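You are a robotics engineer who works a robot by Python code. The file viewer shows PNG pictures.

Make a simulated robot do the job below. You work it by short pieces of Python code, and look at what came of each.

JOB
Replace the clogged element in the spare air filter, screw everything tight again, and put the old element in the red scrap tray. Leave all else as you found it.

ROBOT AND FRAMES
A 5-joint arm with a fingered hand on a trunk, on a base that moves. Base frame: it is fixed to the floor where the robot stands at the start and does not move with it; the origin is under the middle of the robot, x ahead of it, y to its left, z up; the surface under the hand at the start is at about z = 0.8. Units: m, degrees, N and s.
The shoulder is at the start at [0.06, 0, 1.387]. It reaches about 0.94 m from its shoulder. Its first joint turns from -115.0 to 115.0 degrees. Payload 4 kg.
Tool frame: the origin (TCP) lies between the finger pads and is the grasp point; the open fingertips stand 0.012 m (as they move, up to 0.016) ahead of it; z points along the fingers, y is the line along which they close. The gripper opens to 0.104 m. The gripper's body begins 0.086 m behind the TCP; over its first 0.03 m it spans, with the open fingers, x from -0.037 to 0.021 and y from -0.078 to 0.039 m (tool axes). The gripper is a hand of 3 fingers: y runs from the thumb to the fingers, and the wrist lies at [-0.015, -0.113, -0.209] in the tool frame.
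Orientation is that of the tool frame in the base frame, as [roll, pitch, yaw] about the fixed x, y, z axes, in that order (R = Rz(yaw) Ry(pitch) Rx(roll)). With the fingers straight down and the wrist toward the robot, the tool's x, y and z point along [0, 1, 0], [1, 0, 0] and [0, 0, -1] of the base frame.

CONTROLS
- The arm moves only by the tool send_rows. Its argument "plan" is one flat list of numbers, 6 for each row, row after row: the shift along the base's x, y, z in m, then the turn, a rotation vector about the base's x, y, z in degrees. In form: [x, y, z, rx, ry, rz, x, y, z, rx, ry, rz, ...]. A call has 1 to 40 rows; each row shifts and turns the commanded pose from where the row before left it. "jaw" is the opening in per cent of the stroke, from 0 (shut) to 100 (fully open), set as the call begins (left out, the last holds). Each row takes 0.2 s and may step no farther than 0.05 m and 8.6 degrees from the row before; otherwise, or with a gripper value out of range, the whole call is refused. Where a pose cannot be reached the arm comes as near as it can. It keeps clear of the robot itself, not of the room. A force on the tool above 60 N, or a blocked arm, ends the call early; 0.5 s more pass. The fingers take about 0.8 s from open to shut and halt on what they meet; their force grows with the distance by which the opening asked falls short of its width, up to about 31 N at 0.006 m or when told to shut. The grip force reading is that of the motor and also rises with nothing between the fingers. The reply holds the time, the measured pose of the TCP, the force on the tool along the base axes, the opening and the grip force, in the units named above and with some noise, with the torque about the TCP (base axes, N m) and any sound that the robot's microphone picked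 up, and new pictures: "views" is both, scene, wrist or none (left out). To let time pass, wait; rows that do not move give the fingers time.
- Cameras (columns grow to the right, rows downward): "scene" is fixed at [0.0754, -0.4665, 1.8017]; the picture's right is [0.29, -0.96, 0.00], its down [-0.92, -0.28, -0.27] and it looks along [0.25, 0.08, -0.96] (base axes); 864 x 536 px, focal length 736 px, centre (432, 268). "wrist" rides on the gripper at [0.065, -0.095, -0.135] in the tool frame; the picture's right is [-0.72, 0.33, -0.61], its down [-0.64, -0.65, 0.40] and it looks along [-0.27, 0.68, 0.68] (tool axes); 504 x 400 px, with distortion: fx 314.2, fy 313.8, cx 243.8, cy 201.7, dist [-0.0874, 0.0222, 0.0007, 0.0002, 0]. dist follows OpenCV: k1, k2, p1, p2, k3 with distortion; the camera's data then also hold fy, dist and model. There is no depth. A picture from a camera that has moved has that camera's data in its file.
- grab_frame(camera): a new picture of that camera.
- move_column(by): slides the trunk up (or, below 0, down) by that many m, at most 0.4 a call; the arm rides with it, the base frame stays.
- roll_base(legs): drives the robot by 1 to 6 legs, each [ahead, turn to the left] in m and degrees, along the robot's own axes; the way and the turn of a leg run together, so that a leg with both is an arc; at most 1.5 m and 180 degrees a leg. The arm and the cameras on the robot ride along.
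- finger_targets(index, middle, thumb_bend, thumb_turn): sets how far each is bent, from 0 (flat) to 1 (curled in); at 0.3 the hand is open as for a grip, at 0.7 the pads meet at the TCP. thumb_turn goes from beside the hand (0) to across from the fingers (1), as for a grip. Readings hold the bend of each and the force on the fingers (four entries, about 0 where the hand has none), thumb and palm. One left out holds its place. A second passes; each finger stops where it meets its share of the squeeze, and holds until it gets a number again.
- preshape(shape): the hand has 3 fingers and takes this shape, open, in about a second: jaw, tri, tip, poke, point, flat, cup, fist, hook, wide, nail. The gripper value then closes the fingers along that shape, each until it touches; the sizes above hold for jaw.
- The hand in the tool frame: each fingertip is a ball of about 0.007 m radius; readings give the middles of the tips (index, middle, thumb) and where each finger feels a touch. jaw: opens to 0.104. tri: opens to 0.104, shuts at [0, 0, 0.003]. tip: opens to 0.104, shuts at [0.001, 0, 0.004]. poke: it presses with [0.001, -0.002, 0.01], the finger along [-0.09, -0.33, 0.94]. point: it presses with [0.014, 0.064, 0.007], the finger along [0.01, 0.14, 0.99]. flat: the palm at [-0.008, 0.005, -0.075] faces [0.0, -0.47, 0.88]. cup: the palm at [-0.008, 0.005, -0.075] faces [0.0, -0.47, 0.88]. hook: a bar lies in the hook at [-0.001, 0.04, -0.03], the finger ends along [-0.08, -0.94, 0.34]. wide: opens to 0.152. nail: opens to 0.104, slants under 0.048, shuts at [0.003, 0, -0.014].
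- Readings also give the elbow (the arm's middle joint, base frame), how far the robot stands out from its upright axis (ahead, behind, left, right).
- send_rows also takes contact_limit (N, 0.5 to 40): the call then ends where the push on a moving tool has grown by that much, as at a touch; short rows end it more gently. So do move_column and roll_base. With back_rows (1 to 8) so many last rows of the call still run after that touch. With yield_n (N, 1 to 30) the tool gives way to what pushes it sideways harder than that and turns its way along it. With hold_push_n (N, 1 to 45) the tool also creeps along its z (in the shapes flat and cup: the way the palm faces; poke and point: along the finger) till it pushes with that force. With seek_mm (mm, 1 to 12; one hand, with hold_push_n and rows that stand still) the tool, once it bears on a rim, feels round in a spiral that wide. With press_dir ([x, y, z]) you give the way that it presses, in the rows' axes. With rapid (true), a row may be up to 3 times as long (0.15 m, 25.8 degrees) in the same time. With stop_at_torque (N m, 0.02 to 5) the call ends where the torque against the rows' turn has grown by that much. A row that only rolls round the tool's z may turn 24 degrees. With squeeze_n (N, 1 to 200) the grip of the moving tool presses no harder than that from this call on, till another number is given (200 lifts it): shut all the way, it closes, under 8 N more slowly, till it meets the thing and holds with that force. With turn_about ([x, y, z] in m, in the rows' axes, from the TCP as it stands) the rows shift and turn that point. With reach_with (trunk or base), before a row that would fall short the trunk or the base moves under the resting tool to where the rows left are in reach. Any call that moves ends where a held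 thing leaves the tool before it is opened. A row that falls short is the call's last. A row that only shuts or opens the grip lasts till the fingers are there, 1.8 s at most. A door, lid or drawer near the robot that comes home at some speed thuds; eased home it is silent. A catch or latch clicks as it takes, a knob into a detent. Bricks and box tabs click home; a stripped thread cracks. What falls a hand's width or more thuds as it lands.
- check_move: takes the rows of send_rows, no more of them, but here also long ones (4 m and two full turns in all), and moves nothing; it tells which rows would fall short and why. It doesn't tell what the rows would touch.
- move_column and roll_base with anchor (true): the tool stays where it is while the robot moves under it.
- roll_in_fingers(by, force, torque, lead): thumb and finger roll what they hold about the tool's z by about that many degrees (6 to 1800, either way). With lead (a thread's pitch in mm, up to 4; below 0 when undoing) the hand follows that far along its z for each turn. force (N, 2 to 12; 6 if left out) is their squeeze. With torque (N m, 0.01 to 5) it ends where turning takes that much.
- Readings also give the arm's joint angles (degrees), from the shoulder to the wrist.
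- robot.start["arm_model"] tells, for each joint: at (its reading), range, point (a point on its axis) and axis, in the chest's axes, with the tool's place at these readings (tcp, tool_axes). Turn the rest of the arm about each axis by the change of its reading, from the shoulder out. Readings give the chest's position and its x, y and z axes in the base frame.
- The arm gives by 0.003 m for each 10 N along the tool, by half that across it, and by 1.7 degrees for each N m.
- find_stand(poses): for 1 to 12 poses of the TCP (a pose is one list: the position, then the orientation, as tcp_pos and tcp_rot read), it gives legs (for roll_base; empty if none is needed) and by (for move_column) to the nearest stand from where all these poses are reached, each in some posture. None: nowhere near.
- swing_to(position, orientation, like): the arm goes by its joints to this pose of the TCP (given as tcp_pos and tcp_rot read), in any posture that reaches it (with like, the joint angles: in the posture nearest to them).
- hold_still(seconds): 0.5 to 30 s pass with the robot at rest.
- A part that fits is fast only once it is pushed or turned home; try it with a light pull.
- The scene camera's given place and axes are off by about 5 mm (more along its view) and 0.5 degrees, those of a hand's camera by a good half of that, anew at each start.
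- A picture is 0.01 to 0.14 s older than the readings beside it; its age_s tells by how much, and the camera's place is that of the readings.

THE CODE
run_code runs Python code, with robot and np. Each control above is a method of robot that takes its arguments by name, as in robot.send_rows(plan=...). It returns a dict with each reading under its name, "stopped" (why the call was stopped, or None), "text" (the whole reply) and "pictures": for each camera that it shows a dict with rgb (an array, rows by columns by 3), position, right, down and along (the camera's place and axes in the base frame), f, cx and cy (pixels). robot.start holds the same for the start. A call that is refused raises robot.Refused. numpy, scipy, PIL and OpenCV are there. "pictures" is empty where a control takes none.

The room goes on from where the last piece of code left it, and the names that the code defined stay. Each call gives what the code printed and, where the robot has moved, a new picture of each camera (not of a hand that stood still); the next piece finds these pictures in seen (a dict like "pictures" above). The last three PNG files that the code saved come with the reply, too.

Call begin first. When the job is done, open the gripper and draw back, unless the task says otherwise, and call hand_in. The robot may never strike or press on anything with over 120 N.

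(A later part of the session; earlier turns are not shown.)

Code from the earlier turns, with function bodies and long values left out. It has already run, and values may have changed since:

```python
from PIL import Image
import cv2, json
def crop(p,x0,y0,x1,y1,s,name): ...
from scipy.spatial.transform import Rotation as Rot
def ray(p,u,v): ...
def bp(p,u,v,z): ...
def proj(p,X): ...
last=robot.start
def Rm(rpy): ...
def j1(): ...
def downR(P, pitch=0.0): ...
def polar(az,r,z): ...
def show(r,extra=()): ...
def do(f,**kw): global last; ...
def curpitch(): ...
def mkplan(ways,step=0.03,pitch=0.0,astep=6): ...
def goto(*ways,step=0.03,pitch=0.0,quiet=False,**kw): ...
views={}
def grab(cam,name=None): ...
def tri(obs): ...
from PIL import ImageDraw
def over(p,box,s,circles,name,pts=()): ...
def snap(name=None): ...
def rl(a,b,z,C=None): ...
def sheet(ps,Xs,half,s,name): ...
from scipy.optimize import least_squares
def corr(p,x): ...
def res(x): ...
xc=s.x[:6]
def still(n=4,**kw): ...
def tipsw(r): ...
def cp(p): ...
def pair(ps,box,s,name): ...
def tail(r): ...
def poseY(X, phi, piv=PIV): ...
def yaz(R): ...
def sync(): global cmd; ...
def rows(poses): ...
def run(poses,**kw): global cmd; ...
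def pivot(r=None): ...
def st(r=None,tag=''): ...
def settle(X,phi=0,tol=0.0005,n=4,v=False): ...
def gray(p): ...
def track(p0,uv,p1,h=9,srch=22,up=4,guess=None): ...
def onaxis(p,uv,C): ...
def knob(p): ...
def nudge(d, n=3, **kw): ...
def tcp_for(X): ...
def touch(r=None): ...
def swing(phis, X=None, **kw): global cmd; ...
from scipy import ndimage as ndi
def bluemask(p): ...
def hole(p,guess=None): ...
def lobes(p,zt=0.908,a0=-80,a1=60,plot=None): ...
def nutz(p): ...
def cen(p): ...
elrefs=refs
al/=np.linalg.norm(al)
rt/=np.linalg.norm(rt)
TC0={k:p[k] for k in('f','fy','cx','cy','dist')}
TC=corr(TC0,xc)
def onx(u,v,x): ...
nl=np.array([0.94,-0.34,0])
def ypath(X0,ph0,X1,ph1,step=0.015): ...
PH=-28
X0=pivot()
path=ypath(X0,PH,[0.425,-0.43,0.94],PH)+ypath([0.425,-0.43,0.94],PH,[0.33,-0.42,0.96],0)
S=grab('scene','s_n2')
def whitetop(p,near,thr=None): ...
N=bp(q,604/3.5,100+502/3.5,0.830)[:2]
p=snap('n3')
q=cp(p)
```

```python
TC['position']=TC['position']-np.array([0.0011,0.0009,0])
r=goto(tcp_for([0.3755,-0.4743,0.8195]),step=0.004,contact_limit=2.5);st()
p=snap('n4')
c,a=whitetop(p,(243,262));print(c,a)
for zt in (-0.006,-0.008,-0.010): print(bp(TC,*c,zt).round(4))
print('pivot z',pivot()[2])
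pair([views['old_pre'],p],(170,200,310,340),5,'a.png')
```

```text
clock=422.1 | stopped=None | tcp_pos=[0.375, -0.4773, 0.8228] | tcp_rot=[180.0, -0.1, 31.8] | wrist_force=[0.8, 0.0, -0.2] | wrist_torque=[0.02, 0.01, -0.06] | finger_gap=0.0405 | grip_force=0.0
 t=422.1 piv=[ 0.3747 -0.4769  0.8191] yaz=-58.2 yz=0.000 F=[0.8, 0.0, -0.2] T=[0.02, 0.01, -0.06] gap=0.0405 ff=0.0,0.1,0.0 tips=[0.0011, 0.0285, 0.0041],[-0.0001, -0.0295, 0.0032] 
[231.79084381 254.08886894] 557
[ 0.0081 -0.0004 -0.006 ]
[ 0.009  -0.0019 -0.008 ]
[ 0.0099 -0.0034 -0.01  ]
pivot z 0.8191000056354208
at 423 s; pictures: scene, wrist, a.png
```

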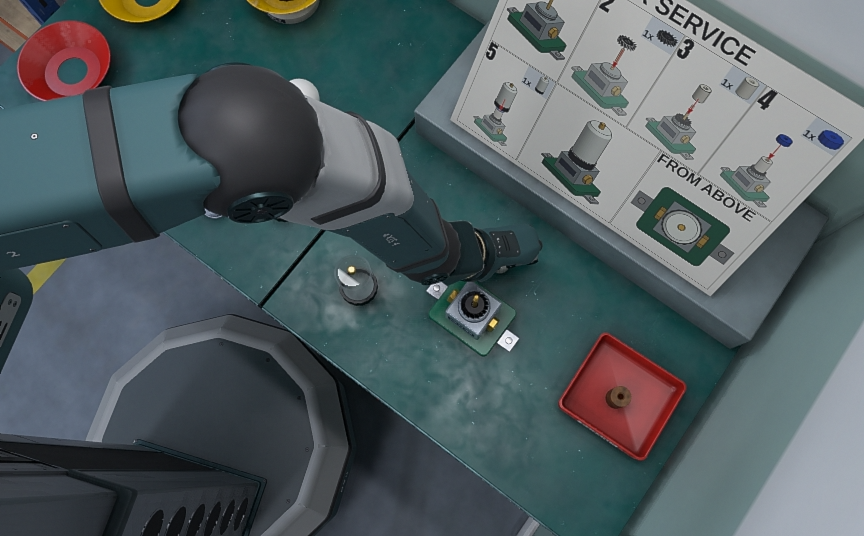

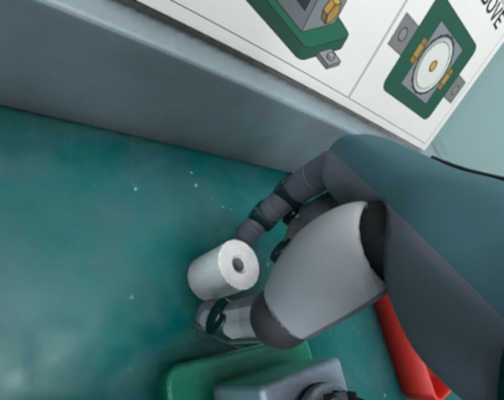

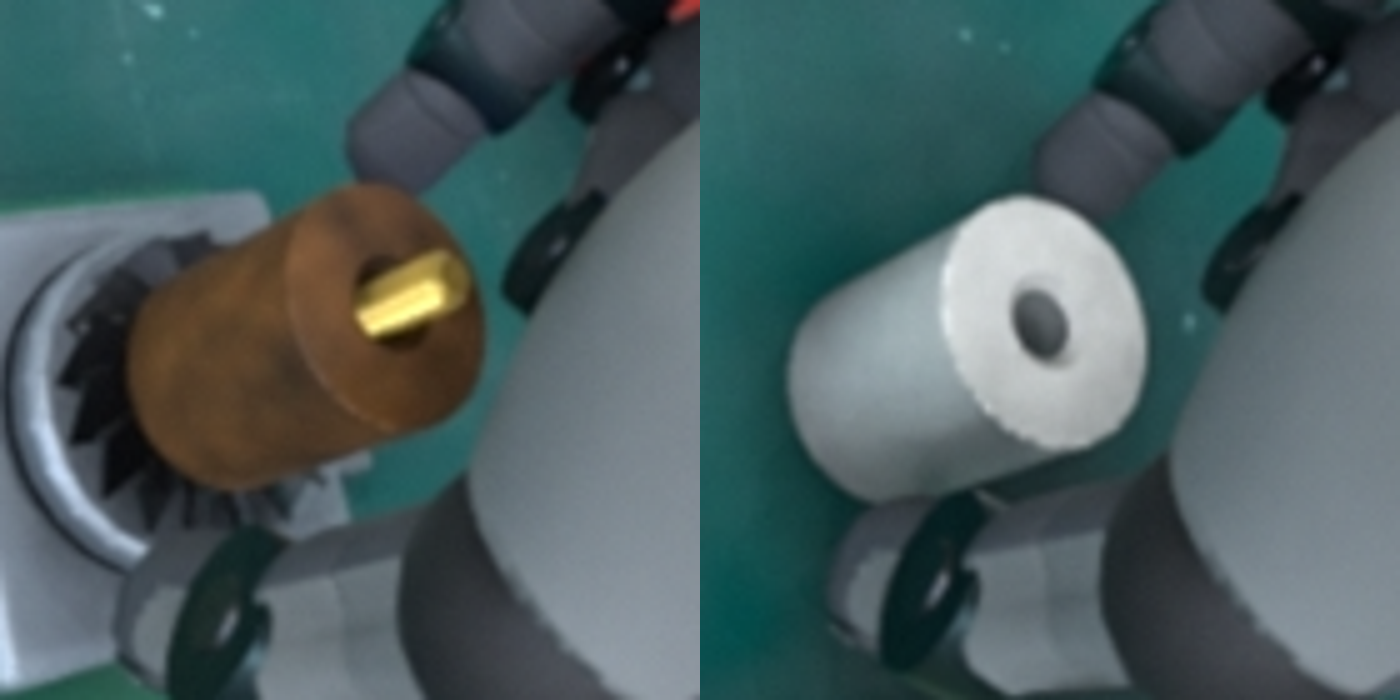

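```python
def whitetop(p,near):
    # centre of the dark hole in the white top
    a=np.asarray(p['rgb']).astype(np.float32).mean(2);u,v=int(near[0]),int(near[1]);sub=a[v-14:v+15,u-14:u+15]
    hi=np.percentile(sub,80);m=sub>hi*0.85;h=ndi.binary_fill_holes(m)&~m
    lab,n=ndi.label(h);k=1+np.argmax([(lab==i+1).sum() for i in range(n)]);yy,xx=np.nonzero(lab==k)
    return np.array([xx.mean()+.5+u-14,yy.mean()+.5+v-14])
c=np.array([238.8,264.4]);print(whitetop(p,c))
e=bp(TC,*c,-0.008);print(e.round(4))
d=Rm(last['tcp_rot']).apply([e[0],e[1],0]);d[2]=0
nudge(d);st()
p=snap('n5');c=whitetop(p,(243,262));print(c,bp(TC,*(c+[0.7,0]),last['tcp_pos'][2]-0.831).round(4))
pair([views['old_pre'],p],(170,200,310,340),5,'a.png')
```

```text
[238.27844311 265.66766467]
[ 0.0028 -0.0042 -0.008 ]
 t=423.6 piv=[ 0.375  -0.4718  0.8191] yaz=-58.1 yz=-0.000 F=[-0.23, -0.06, -0.33] T=[-0.04, -0.01, 0.0] gap=0.0405 ff=0.0,0.0,0.0 tips=[0.0011, 0.0285, 0.0041],[-0.0001, -0.0295, 0.0032] 
[245.68719212 263.44581281] [-0.001  -0.0008 -0.0082]
at 424 s; pictures: scene, wrist, a.png
```

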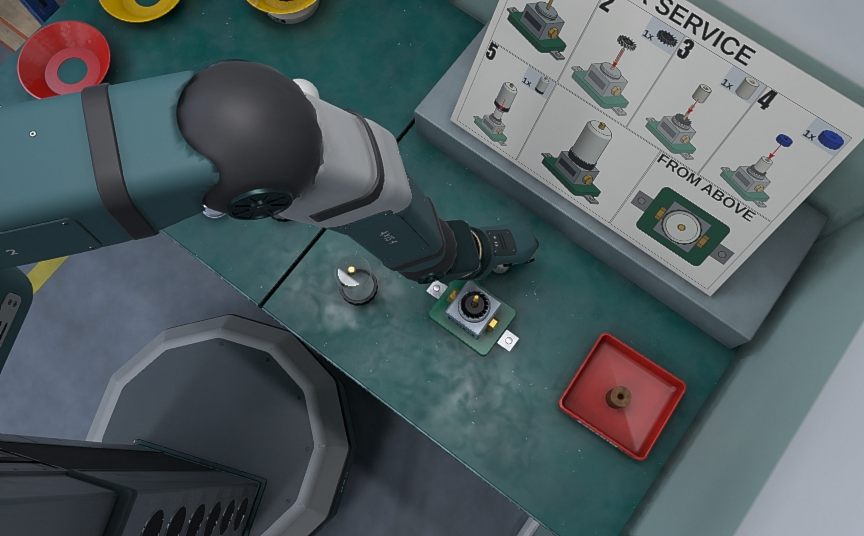

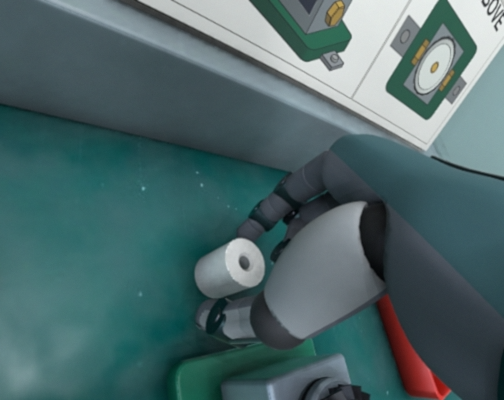

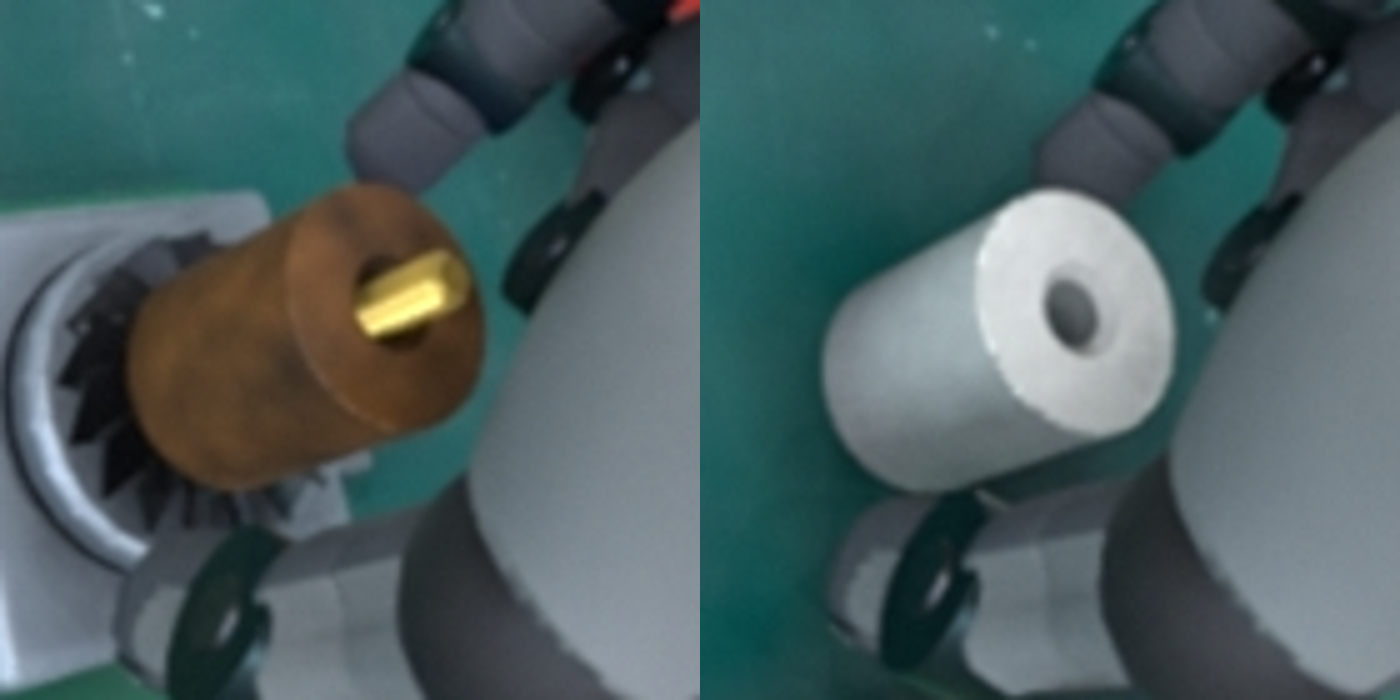

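```python
r=still(6,jaw=0,squeeze_n=6);st();print(touch());new_grip_piv=pivot()
pg=snap('new_grip')
r=nudge([0,0,0.02],step=0.004,n=1,contact_limit=3);st()
P=last['tcp_pos'];r=goto([P[0],P[1],0.96],step=0.012,contact_limit=4)
F=np.array([0.2935,-0.4555])
r=goto(tcp_for([*F,0.953]),step=0.012);st()
p=snap('ins0');print(touch())
pair([elrefs[-1],p],(130,220,280,340),5,'a.png')
```

```text
t=426.6 piv=[ 0.375  -0.4718  0.819 ] yaz=-58.1 yz=-0.000 F=[0.02, -0.07, -0.01] T=[-0.01, 0.02, -0.01] gap=0.0206 ff=6.0,0.0,5.9 tips=[-0.0005, 0.0174, 0.0041],[-0.0001, -0.0198, 0.0024] 
['touch: [[-0.0002, 0.012, 0.0044], -, [0.0017, -0.0143, 0.0025]]']
 t=428.7 piv=[ 0.375  -0.471   0.8409] yaz=-58.1 yz=-0.000 F=[-0.4, 0.2, -0.2] T=[-0.01, 0.03, -0.01] gap=0.0207 ff=6.0,0.0,5.9 tips=[-0.0005, 0.0174, 0.0041],[-0.0001, -0.0198, 0.0024] 
clock=433.8 | stopped=None | tcp_pos=[0.3759, -0.4713, 0.9572] | tcp_rot=[179.9, 0.0, 32.3] | wrist_force=[0.0, 0.5, -0.6] | wrist_torque=[-0.02, -0.01, 0.05] | finger_gap=0.0206 | grip_force=6.0
clock=435.9 | stopped=None | tcp_pos=[0.2949, -0.458, 0.9571] | tcp_rot=[-179.7, 0.2, 25.6] | wrist_force=[0.5, 0.7, 0.0] | wrist_torque=[0.0, -0.02, 0.0] | finger_gap=0.0206 | grip_force=5.8
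 t=435.9 piv=[ 0.2947 -0.4575  0.9534] yaz=-64.4 yz=-0.005 F=[0.5, 0.7, 0.0] T=[0.0, -0.02, 0.0] gap=0.0206 ff=5.7,0.0,5.7 tips=[0.0, 0.0158, 0.0036],[-0.0001, -0.0198, 0.0024] 
['touch: [[-0.0002, 0.0122, 0.0041], -, [0.0015, -0.0154, 0.0036]]']
at 436 s; pictures: scene, wrist, a.png
```

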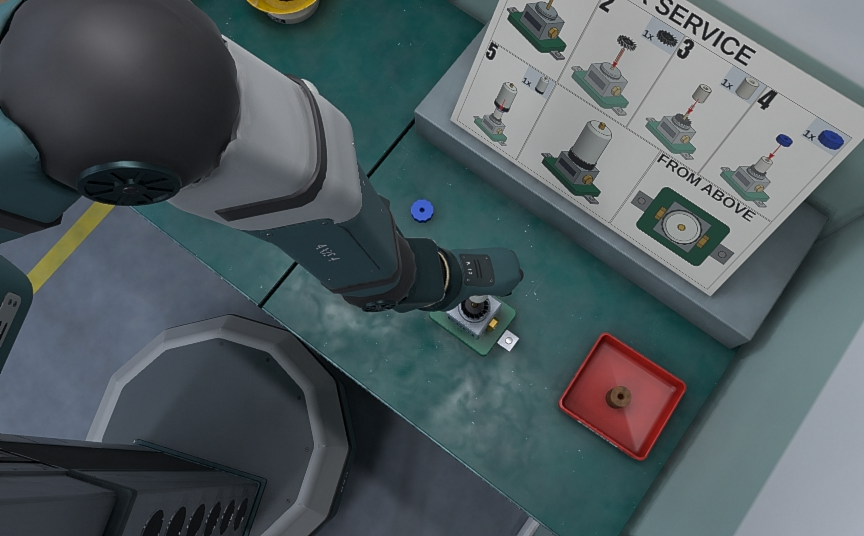

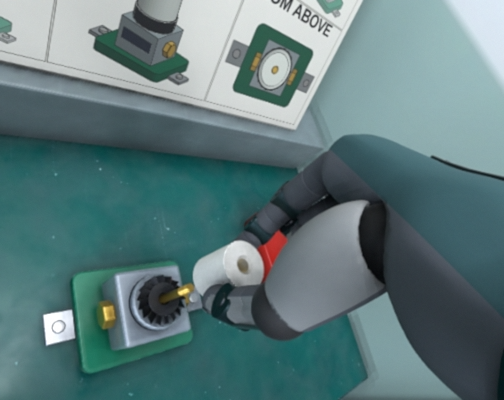

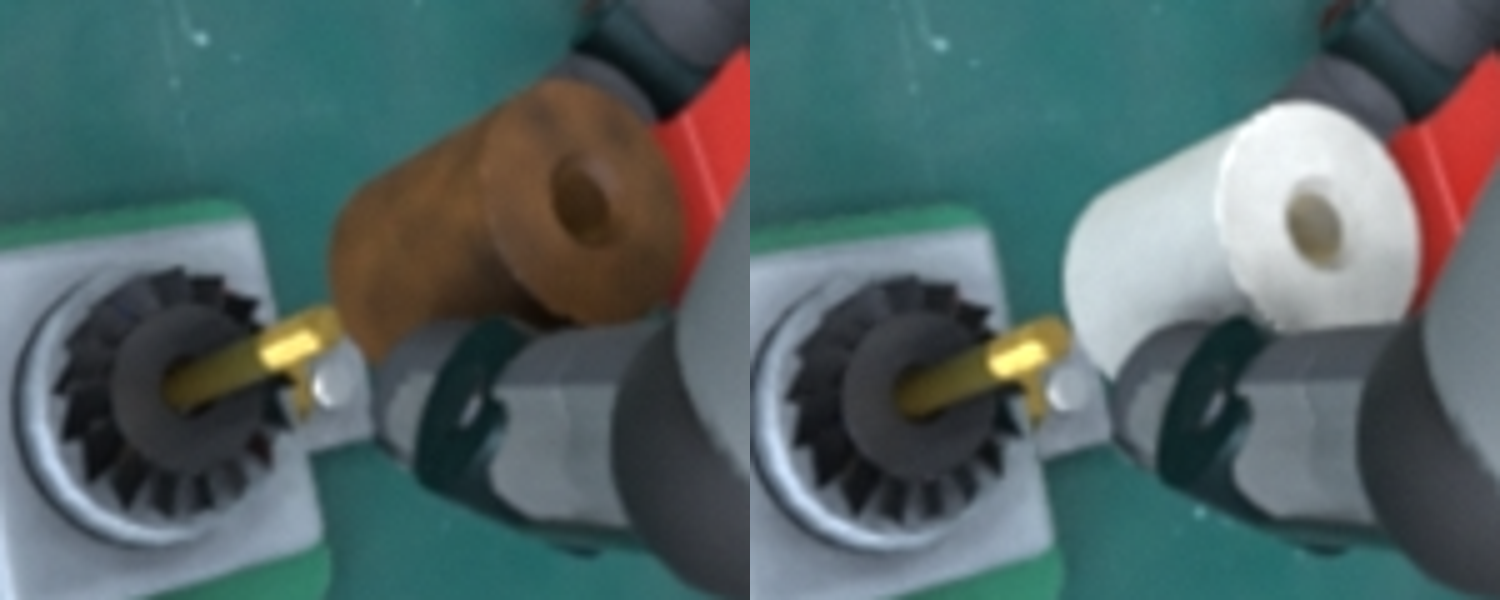

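```python
def totool(p,X,r=None): return Rm(p['rot']).inv().apply(np.array(X)-p['tcp'])
def inworld(p,u,v,z):
    # point on the pixel's ray at world height z, given relative to the TCP in world axes
    o,d=ray(TC,u,v);R=Rm(p['rot']);o=R.apply(o);d=R.apply(d);return o+d*((z-p['tcp'][2])-o[2])/d[2]
def tcview(p):
    R=Rm(p['rot']);q=dict(p);q['position']=p['tcp']+R.apply(TC['position'])
    for k in('right','down','along'): q[k]=R.apply(TC[k])
    return q
def circ_t(c,r,n=60):
    t=np.linspace(0,2*np.pi,n,endpoint=False);return np.array(c)+r*np.stack([np.cos(t),np.sin(t),0*t],1)
def overT(p,box,s,sets,name):
    x0,y0,x1,y1=box
    im=Image.fromarray(np.asarray(p['rgb']).astype(np.uint8)).crop(box).resize((int((x1-x0)*s),int((y1-y0)*s)),Image.BICUBIC);d=ImageDraw.Draw(im)
    for X,col in sets:
        for u,v in (proj(TC,X)-[x0,y0])*s: d.ellipse([u-1,v-1,u+1,v+1],fill=col)
    im.save(name)
# vane hub centre and stud tip in the reference and now
for nm,pp,hub in (('ref',elrefs[-1],(130+185/5,220+388/5)),('now',p,(130+168/5,220+395/5))):
    print(nm,pp['tcp'],Rm(pp['rot']).inv().apply(inworld(pp,*hub,0.866)).round(4),(pp['tcp']+inworld(pp,*hub,0.866)).round(4))
print('tip',Rm(p['rot']).inv().apply(inworld(p,190,288,0.907)).round(4))
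print('el top',bp(TC,243.4,264.0,-0.008).round(4),'old',bp(TC,130+585/5,220+200/5,-0.009).round(4))
e=bp(TC,243.4,264.0,-0.008)
h=Rm(p['rot']).inv().apply(inworld(p,130+168/5,220+395/5,0.866));dn=Rm(p['rot']).inv().apply([0,0,-1])
overT(p,(130,220,280,340),8,[(circ_t(e,0.0135),'red'),(circ_t(e+[0,0,0.03],0.0135),'red'),(circ_t(h,0.013),'cyan'),(circ_t(h-dn*0.040,0.003,20),'magenta'),(circ_t(h,0.003,20),'magenta')],'a.png')
```

```text
ref [ 0.2938 -0.4564  0.9533] [-0.0012 -0.001   0.0873] [ 0.2925 -0.4557  0.866 ]
now [ 0.2947 -0.4581  0.9571] [-0.0006 -0.0019  0.0911] [ 0.2929 -0.4564  0.866 ]
tip [-0.0003 -0.0022  0.0501]
el top [ 0.0004 -0.0021 -0.008 ] old [-0.0001  0.0006 -0.009 ]
at 436 s; pictures: a.png
```

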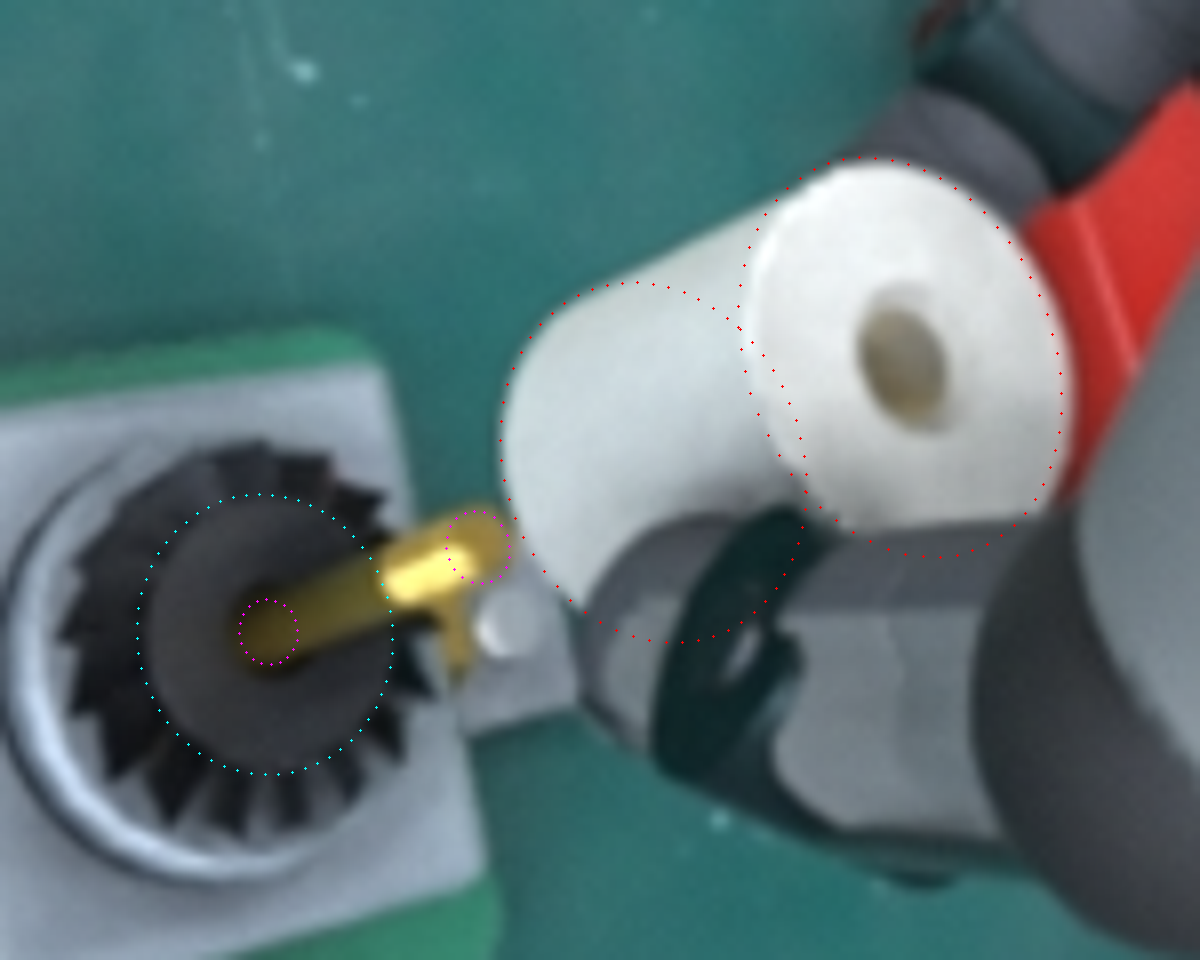

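```python
REF=tcview(views['ins0']);REF['position']=REF['position']+np.array([0.0,0.0,0.0])
FA=np.array([0.2929,-0.4564])   # stud axis in the frame of REF
def rect(q,c,half,res=0.0002):
    n=int(round(half/res));g=np.arange(-n,n+1)*res;X,Y=np.meshgrid(c[0]+g,c[1]+g)
    uv=proj(q,np.stack([X.ravel(),Y.ravel(),np.full(X.size,c[2])],1)).astype(np.float32)-.5
    im=cv2.cvtColor(np.asarray(q['rgb']).astype(np.uint8),cv2.COLOR_RGB2GRAY).astype(np.float32)
    return cv2.remap(im,uv[:,0].reshape(X.shape),uv[:,1].reshape(X.shape),cv2.INTER_CUBIC)
feat={'tab':((59,327),0.803,0.013),'port':((107,316),0.835,0.010),'blockNL':((118,347),0.849,0.006),'blockFL':((113,274),0.849,0.006),'plateNL':((86,370),0.812,0.008),'plateFL':((77,277),0.812,0.008),'speck':((168,229),0.801,0.012),'speck2':((100,170),0.801,0.012),'speck3':((153,172),0.801,0.014)}
FE={k:(bp(REF,*uv,z),h) for k,(uv,z,h) in feat.items()}
def reloc(p,v=False,use=None):
    q=tcview(p);ob=[]
    for k,(c,h) in FE.items():
        if use and k not in use: continue
        T=rect(REF,c,h);I=rect(q,c,h+0.006);m=cv2.matchTemplate(I,T,cv2.TM_CCOEFF_NORMED);_,mx,_,l=cv2.minMaxLoc(m)
        s=(np.array(l)-30)*0.0002
        if v: print(k,round(mx,2),(s*1000).round(1))
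        if mx>0.7 and max(abs(s))<0.0058: ob.append((c,proj(q,c+np.r_[s,0])[0]))
    def rs(x):
        qq=dict(q);qq['position']=q['position']+x[:3];R=Rot.from_rotvec(x[3:])
        for k in('right','down','along'): qq[k]=R.apply(q[k])
        return np.r_[np.concatenate([(proj(qq,c)[0]-uv)/0.25 for c,uv in ob]),x[:3]/0.003,x[3:]/0.002]
    s=least_squares(rs,np.zeros(6),x_scale=0.001,loss='soft_l1');x=s.x
    R=Rot.from_rotvec(x[3:])*Rm(p['rot']);tcp=q['position']+x[:3]-R.apply(TC['position'])
    return tcp,R,len(ob),float(np.std(s.fun[:-6])*0.25)
def axis_off(p,e,v=False):
    # world offset from the held part's point e (tool frame) to the stud axis
    tcp,R,n,sd=reloc(p,v);X=tcp+R.apply(e);d=FA-X[:2]
    print(f"reloc n={n} sd={sd:.2f} tcp={tcp.round(4)} read={p['tcp']} point z={X[2]:.4f} off(mm)={(1000*d).round(1)}");return d,X[2]
for nm,pp,ee in (('oldgrip',views['old_grip'],[0.0003,-0.0002,0.004]),('nutgrip',views['nut_grip'],[-0.0001,-0.0001,0.003]),('g1',views['g1'],[-0.0002,-0.0005,0.004])):
    print(nm,end=' ');axis_off(pp,ee)
eb=np.array([0.0004,-0.0021,0.022])
r=nudge([-0.0005,-0.0003,-0.022],step=0.003,contact_limit=2);st()
p=snap('ins1');d,z=axis_off(p,eb,True)
crop(p,130,220,280,340,7,'a.png')
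```

```text
oldgrip reloc n=9 sd=0.30 tcp=[ 0.2931 -0.4576  0.8871] read=[ 0.2941 -0.4562  0.8869] point z=0.8831 off(mm)=[-0.4  0.9]
nutgrip reloc n=9 sd=0.20 tcp=[ 0.2928 -0.4567  0.909 ] read=[ 0.2932 -0.4558  0.9091] point z=0.9060 off(mm)=[0.2 0.3]
g1 reloc n=9 sd=0.21 tcp=[ 0.2929 -0.4573  0.9227] read=[ 0.2926 -0.4564  0.9214] point z=0.9187 off(mm)=[0.4 0.5]
 t=438.6 piv=[ 0.2917 -0.4573  0.9328] yaz=-64.4 yz=-0.005 F=[-0.22, 0.42, 0.11] T=[0.01, 0.01, 0.01] gap=0.021 ff=5.9,0.0,5.9 tips=[0.0007, 0.0177, 0.0042],[0.0006, -0.0201, 0.0031] 
tab 0.99 [-1.   0.8]
port 0.99 [-1.   0.6]
blockNL 0.99 [-1.   0.8]
blockFL 0.99 [-1.2  0.8]
plateNL 0.99 [-1.   0.6]
plateFL 0.99 [-1.   0.8]
speck 0.98 [-0.8  0.8]
speck2 0.98 [-0.8  1. ]
speck3 0.99 [-1.6  0.6]
reloc n=9 sd=0.19 tcp=[ 0.2929 -0.4583  0.9366] read=[ 0.2919 -0.4576  0.9364] point z=0.9146 off(mm)=[ 0.6 -0.3]
at 439 s; pictures: scene, wrist, a.png
```

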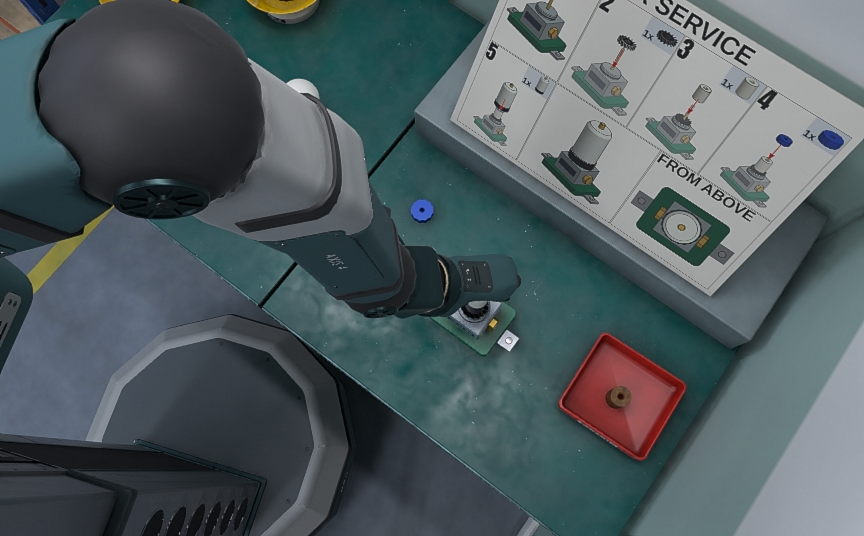

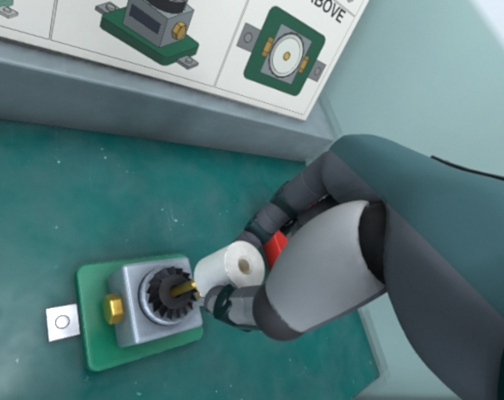

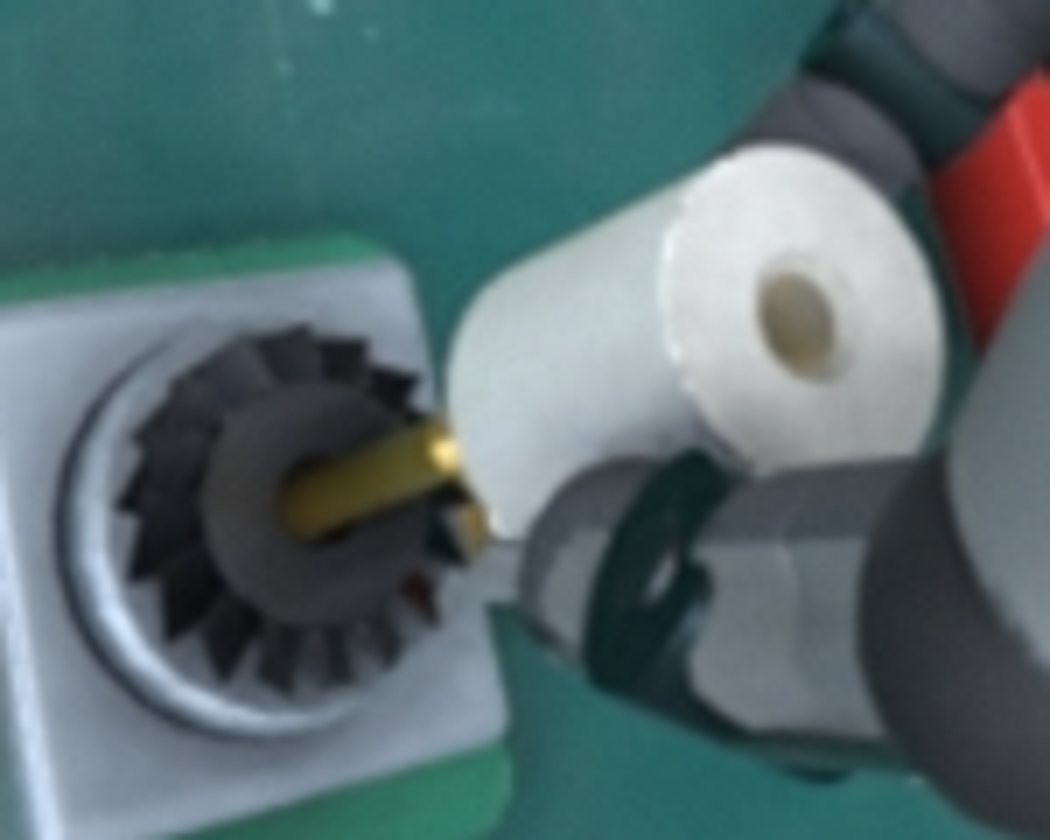

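```python
FA=np.array([0.2928,-0.4569])
r=nudge([0.0003,-0.0005,-0.016],step=0.0015,contact_limit=2);st()
p=snap('ins2');d,z=axis_off(p,eb);st()
if not r['stopped']:
    r=nudge([0.6*d[0],0.6*d[1],-0.02],step=0.002,contact_limit=2);st()
    p=snap('ins3');d,z=axis_off(p,eb)
crop(p,150,210,290,340,7,'a.png')
```

```text
t=442.0 piv=[ 0.2941 -0.4569  0.9181] yaz=-64.4 yz=-0.005 F=[0.19, 0.21, 0.32] T=[0.02, 0.02, -0.03] gap=0.021 ff=5.8,0.0,5.9 tips=[0.0007, 0.0177, 0.0042],[0.0006, -0.0201, 0.0031] 
reloc n=9 sd=0.16 tcp=[ 0.2937 -0.4581  0.9214] read=[ 0.2943 -0.4574  0.9219] point z=0.8994 off(mm)=[-0.3 -0.9]
 t=442.6 piv=[ 0.2941 -0.4569  0.9182] yaz=-64.4 yz=-0.005 F=[-0.05, -0.28, 0.02] T=[0.02, -0.03, -0.01] gap=0.021 ff=5.9,0.0,6.0 tips=[0.0007, 0.0177, 0.0042],[0.0006, -0.0201, 0.0031] 
 t=445.4 piv=[ 0.2946 -0.4575  0.8945] yaz=-64.4 yz=-0.005 F=[0.31, -0.14, 0.0] T=[0.02, -0.03, 0.01] gap=0.021 ff=5.8,0.0,6.0 tips=[0.0007, 0.0177, 0.0042],[0.0006, -0.0201, 0.0031] 
reloc n=9 sd=0.23 tcp=[ 0.2942 -0.4584  0.9   ] read=[ 0.2949 -0.458   0.8983] point z=0.8780 off(mm)=[-0.7 -0.6]
at 446 s; pictures: scene, wrist, a.png
```

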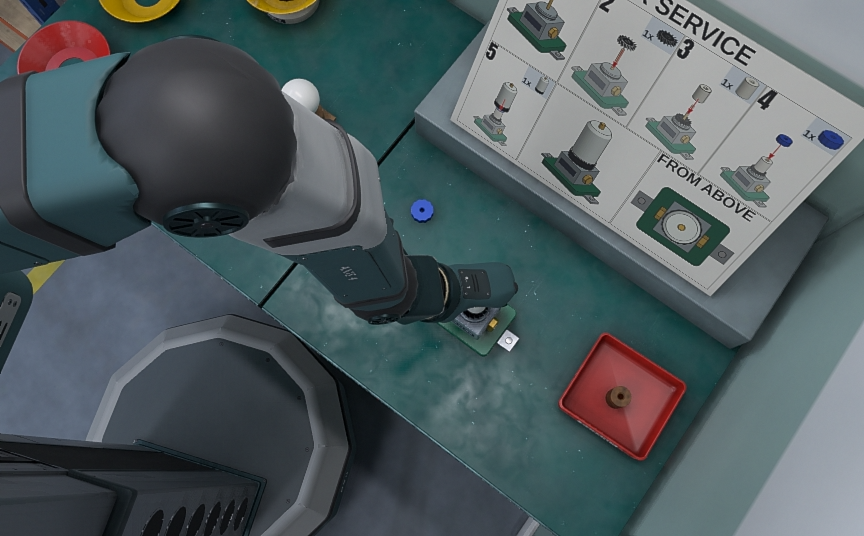

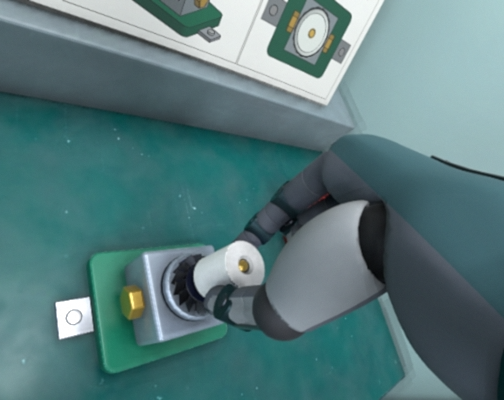

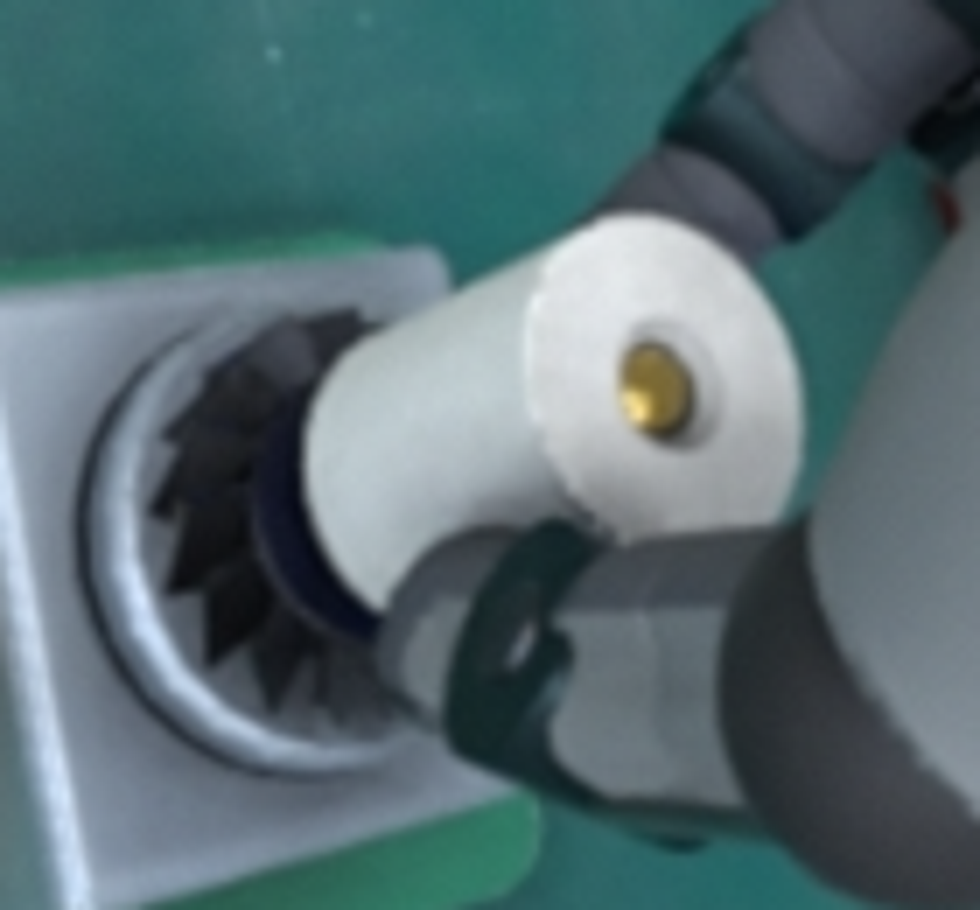

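```python
r=nudge([-0.0003,-0.0003,-0.018],step=0.0015,contact_limit=2.5,n=1);st()
p=snap('ins4');d,z=axis_off(p,eb);st()
if z<0.868:
    r=still(4,jaw=45);st()
    p=snap('new_seated')
pair([views['old_pre'],p],(150,200,300,340),5,'a.png')
```

```text
t=448.6 piv=[ 0.2938 -0.457   0.8843] yaz=-64.4 yz=-0.005 F=[0.6, 0.3, 0.8] T=[0.0, 0.01, -0.01] gap=0.0213 ff=6.2,0.0,6.2 tips=[0.0007, 0.0177, 0.0042],[0.0006, -0.0201, 0.0031] stopped in row 11: the force on the tool changed by as much as was asked; the commanded pose now lies on the row's line, as far along as the tool got
reloc n=9 sd=0.34 tcp=[ 0.2937 -0.4579  0.8899] read=[ 0.294  -0.4576  0.8879] point z=0.8679 off(mm)=[-0.2 -1.1]
 t=449.2 piv=[ 0.2938 -0.4571  0.8842] yaz=-64.4 yz=-0.005 F=[0.18, -0.21, 0.66] T=[0.03, -0.02, -0.03] gap=0.0213 ff=6.1,0.1,6.3 tips=[0.0007, 0.0177, 0.0042],[0.0006, -0.0201, 0.0031] 
 t=451.4 piv=[ 0.2939 -0.4572  0.8839] yaz=-64.4 yz=-0.005 F=[0.07, -0.02, 0.14] T=[-0.01, -0.04, 0.04] gap=0.0461 ff=0.1,0.0,0.1 tips=[0.0004, 0.0306, 0.0045],[0.0004, -0.0309, 0.003]
at 452 s; pictures: scene, wrist, a.png
```

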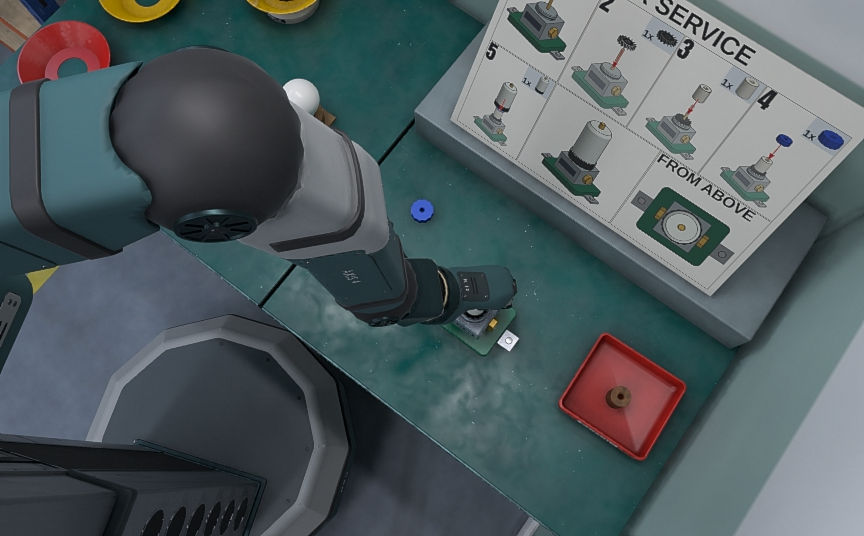

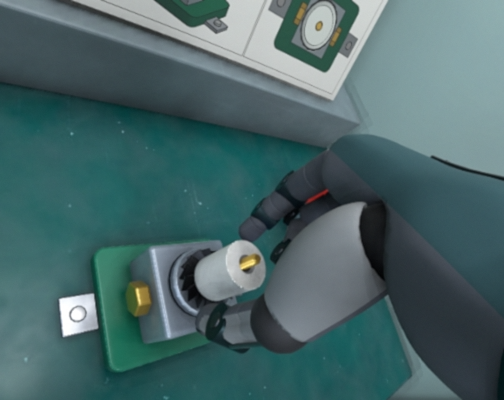

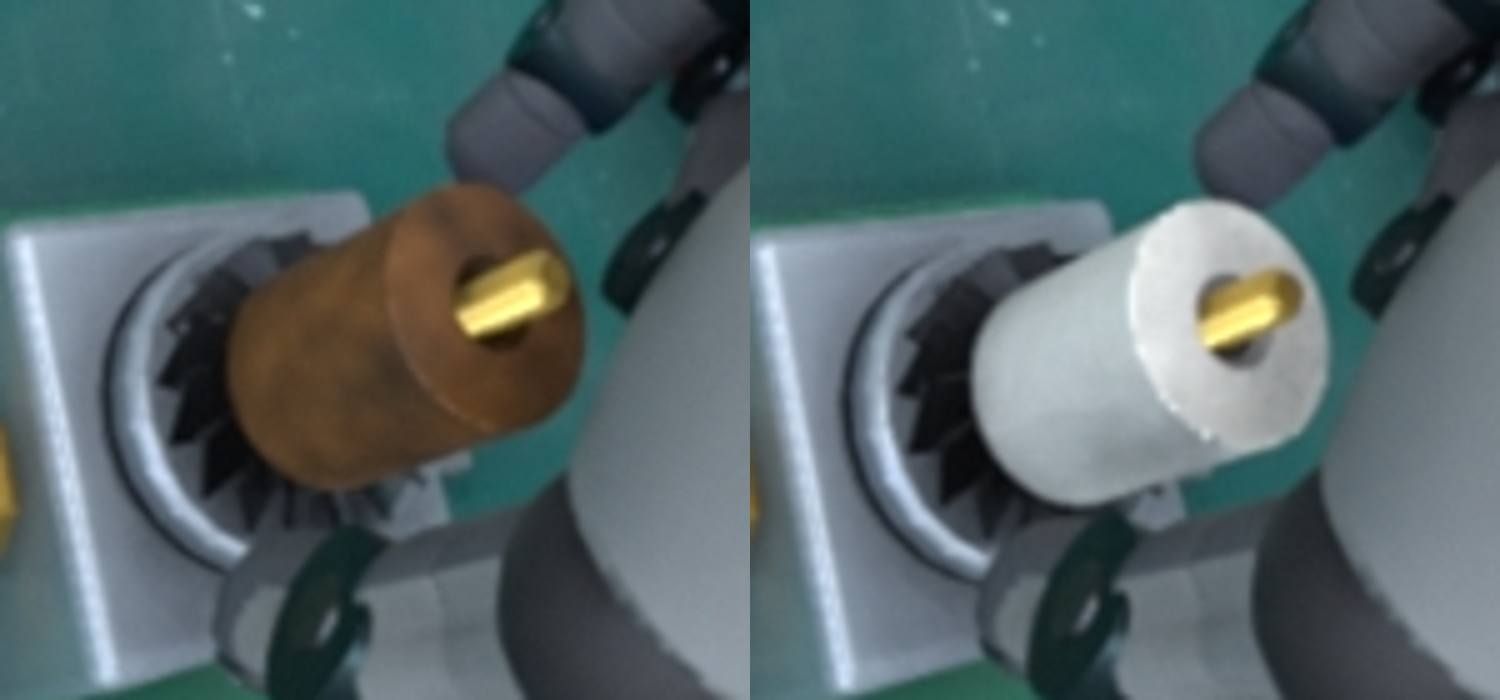

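```python
r=nudge([0,0,0.055],step=0.006,n=1,contact_limit=3);st()
PN=np.array([0.4188,-0.3452])
r=goto([*F,0.955],tcp_for([*PN,0.95]),step=0.025,jaw=48)
r=goto(tcp_for([*PN,0.84]),step=0.012,contact_limit=3);st()
p=snap('nutp0');q=tcview(p)
over(q,(150,200,300,350),6,[(*PN,0.8135,0.0165,'red'),(*PN,0.8015,0.0165,'red')],'a.png',pts=tipsw(last))
```

```text
t=454.7 piv=[ 0.2926 -0.4557  0.9399] yaz=-64.4 yz=-0.005 F=[-0.4, 0.2, 1.0] T=[-0.02, 0.01, 0.02] gap=0.0461 ff=0.0,0.0,0.1 tips=[0.0004, 0.0306, 0.0045],[0.0004, -0.0309, 0.003] 
clock=456.7 | stopped=None | tcp_pos=[0.4209, -0.3493, 0.9525] | tcp_rot=[-180.0, 0.2, 44.5] | wrist_force=[-0.2, -1.1, 0.5] | wrist_torque=[-0.01, -0.01, 0.0] | finger_gap=0.0486 | grip_force=0.1
clock=461.5 | stopped=None | tcp_pos=[0.4184, -0.3424, 0.8462] | tcp_rot=[-180.0, -0.1, 44.6] | wrist_force=[0.2, -0.9, -0.1] | wrist_torque=[-0.01, 0.0, -0.02] | finger_gap=0.0486 | grip_force=0.1
 t=461.5 piv=[ 0.4181 -0.342   0.8425] yaz=-45.4 yz=-0.000 F=[0.2, -0.9, -0.1] T=[-0.01, 0.0, -0.02] gap=0.0486 ff=0.1,0.1,0.0 tips=[0.0001, 0.0306, 0.0037],[-0.0006, -0.0328, 0.0027]
at 462 s; pictures: scene, wrist, a.png
```

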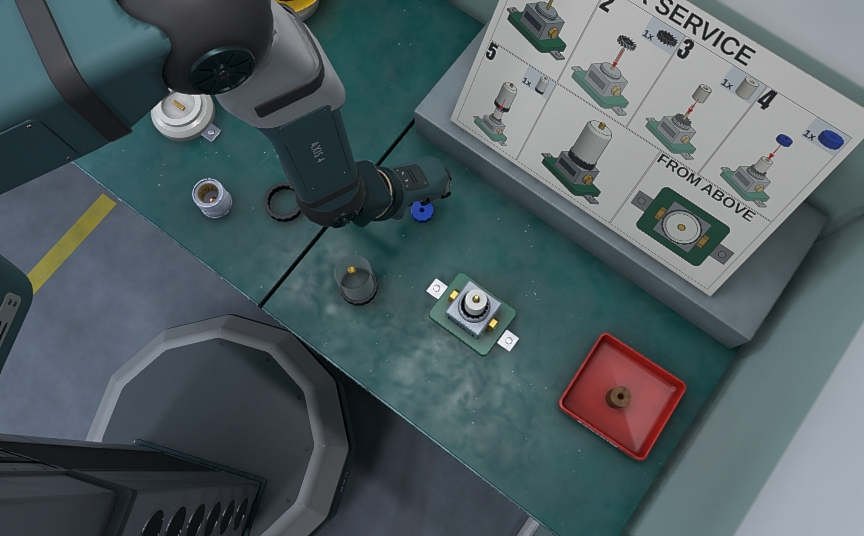

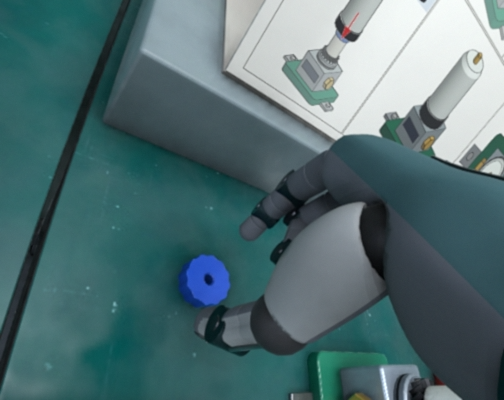

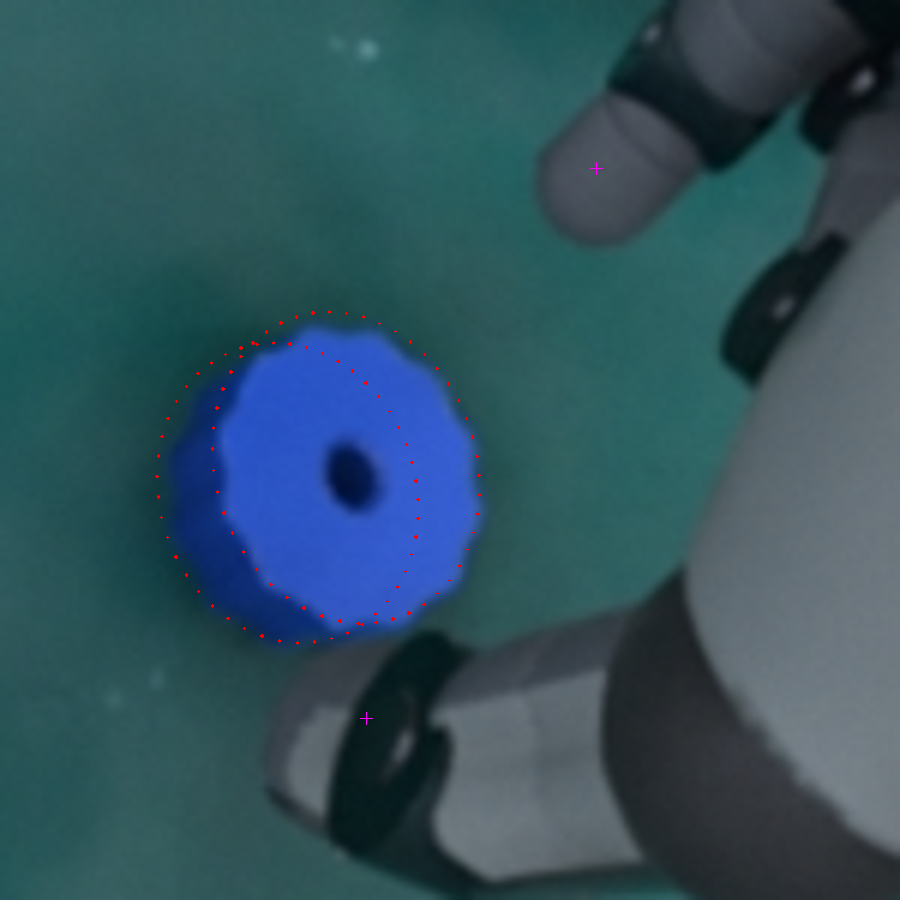

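```python
def hole2(p,near):
    a=np.asarray(p['rgb']).astype(np.float32)[...,2];u,v=int(near[0]),int(near[1]);sub=a[v-13:v+14,u-13:u+14]
    hi=np.median(sub);w=np.clip(0.8*hi-sub,0,None);lab,n=ndi.label(w>0);k=1+np.argmax([w[lab==i+1].sum() for i in range(n)])
    yy,xx=np.nonzero(lab==k);return np.array([xx.mean()+.5+u-13,yy.mean()+.5+v-13])
c=hole2(p,(209,279));X=p['tcp']+inworld(p,*c,0.8135);print(c,X.round(4))
d=X-pivot();d[2]=0.8125-pivot()[2]
r=nudge(d,step=0.003,contact_limit=2);st()
r=nudge([0,0,-0.007],step=0.001,contact_limit=1.5,n=1);st()
p=snap('nutp1');st()
c=hole2(p,(238,264));print(c,hole2(views['nut_down'],(238,264)),bp(TC,*c,-0.001).round(4),bp(TC,*hole2(views['nut_down'],(238,264)),-0.001).round(4))
pair([views['nut_down'],p],(170,200,310,340),5,'a.png')
```

```text
[208.62631579 279.60526316] [ 0.4173 -0.3447  0.8135]
 t=465.0 piv=[ 0.4191 -0.344   0.8129] yaz=-45.8 yz=-0.000 F=[-0.35, 0.44, 0.1] T=[-0.01, -0.05, -0.03] gap=0.0486 ff=0.0,0.1,0.0 tips=[0.0001, 0.0306, 0.0037],[-0.0006, -0.0328, 0.0027] 
 t=466.6 piv=[ 0.4196 -0.3448  0.8094] yaz=-45.8 yz=-0.000 F=[-0.5, 0.2, 0.1] T=[-0.04, 0.01, -0.02] gap=0.0497 ff=0.4,0.1,0.1 tips=[-0.0002, 0.0322, 0.004],[-0.0006, -0.0328, 0.0027] stopped in row 6: the force on the tool changed by as much as was asked; the commanded pose now lies on the row's line, as far along as the tool got
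 t=467.2 piv=[ 0.4197 -0.3449  0.8094] yaz=-45.8 yz=-0.000 F=[0.03, 0.06, 0.95] T=[0.0, -0.04, -0.01] gap=0.0494 ff=0.6,0.0,0.1 tips=[-0.0002, 0.0322, 0.004],[-0.0006, -0.0328, 0.0027] 
[235.33495146 268.54854369] [238.32524272 264.2184466 ] [ 0.0003 -0.0028 -0.001 ] [-0.0004  0.0007 -0.001 ]
at 467 s; pictures: scene, wrist, a.png
```

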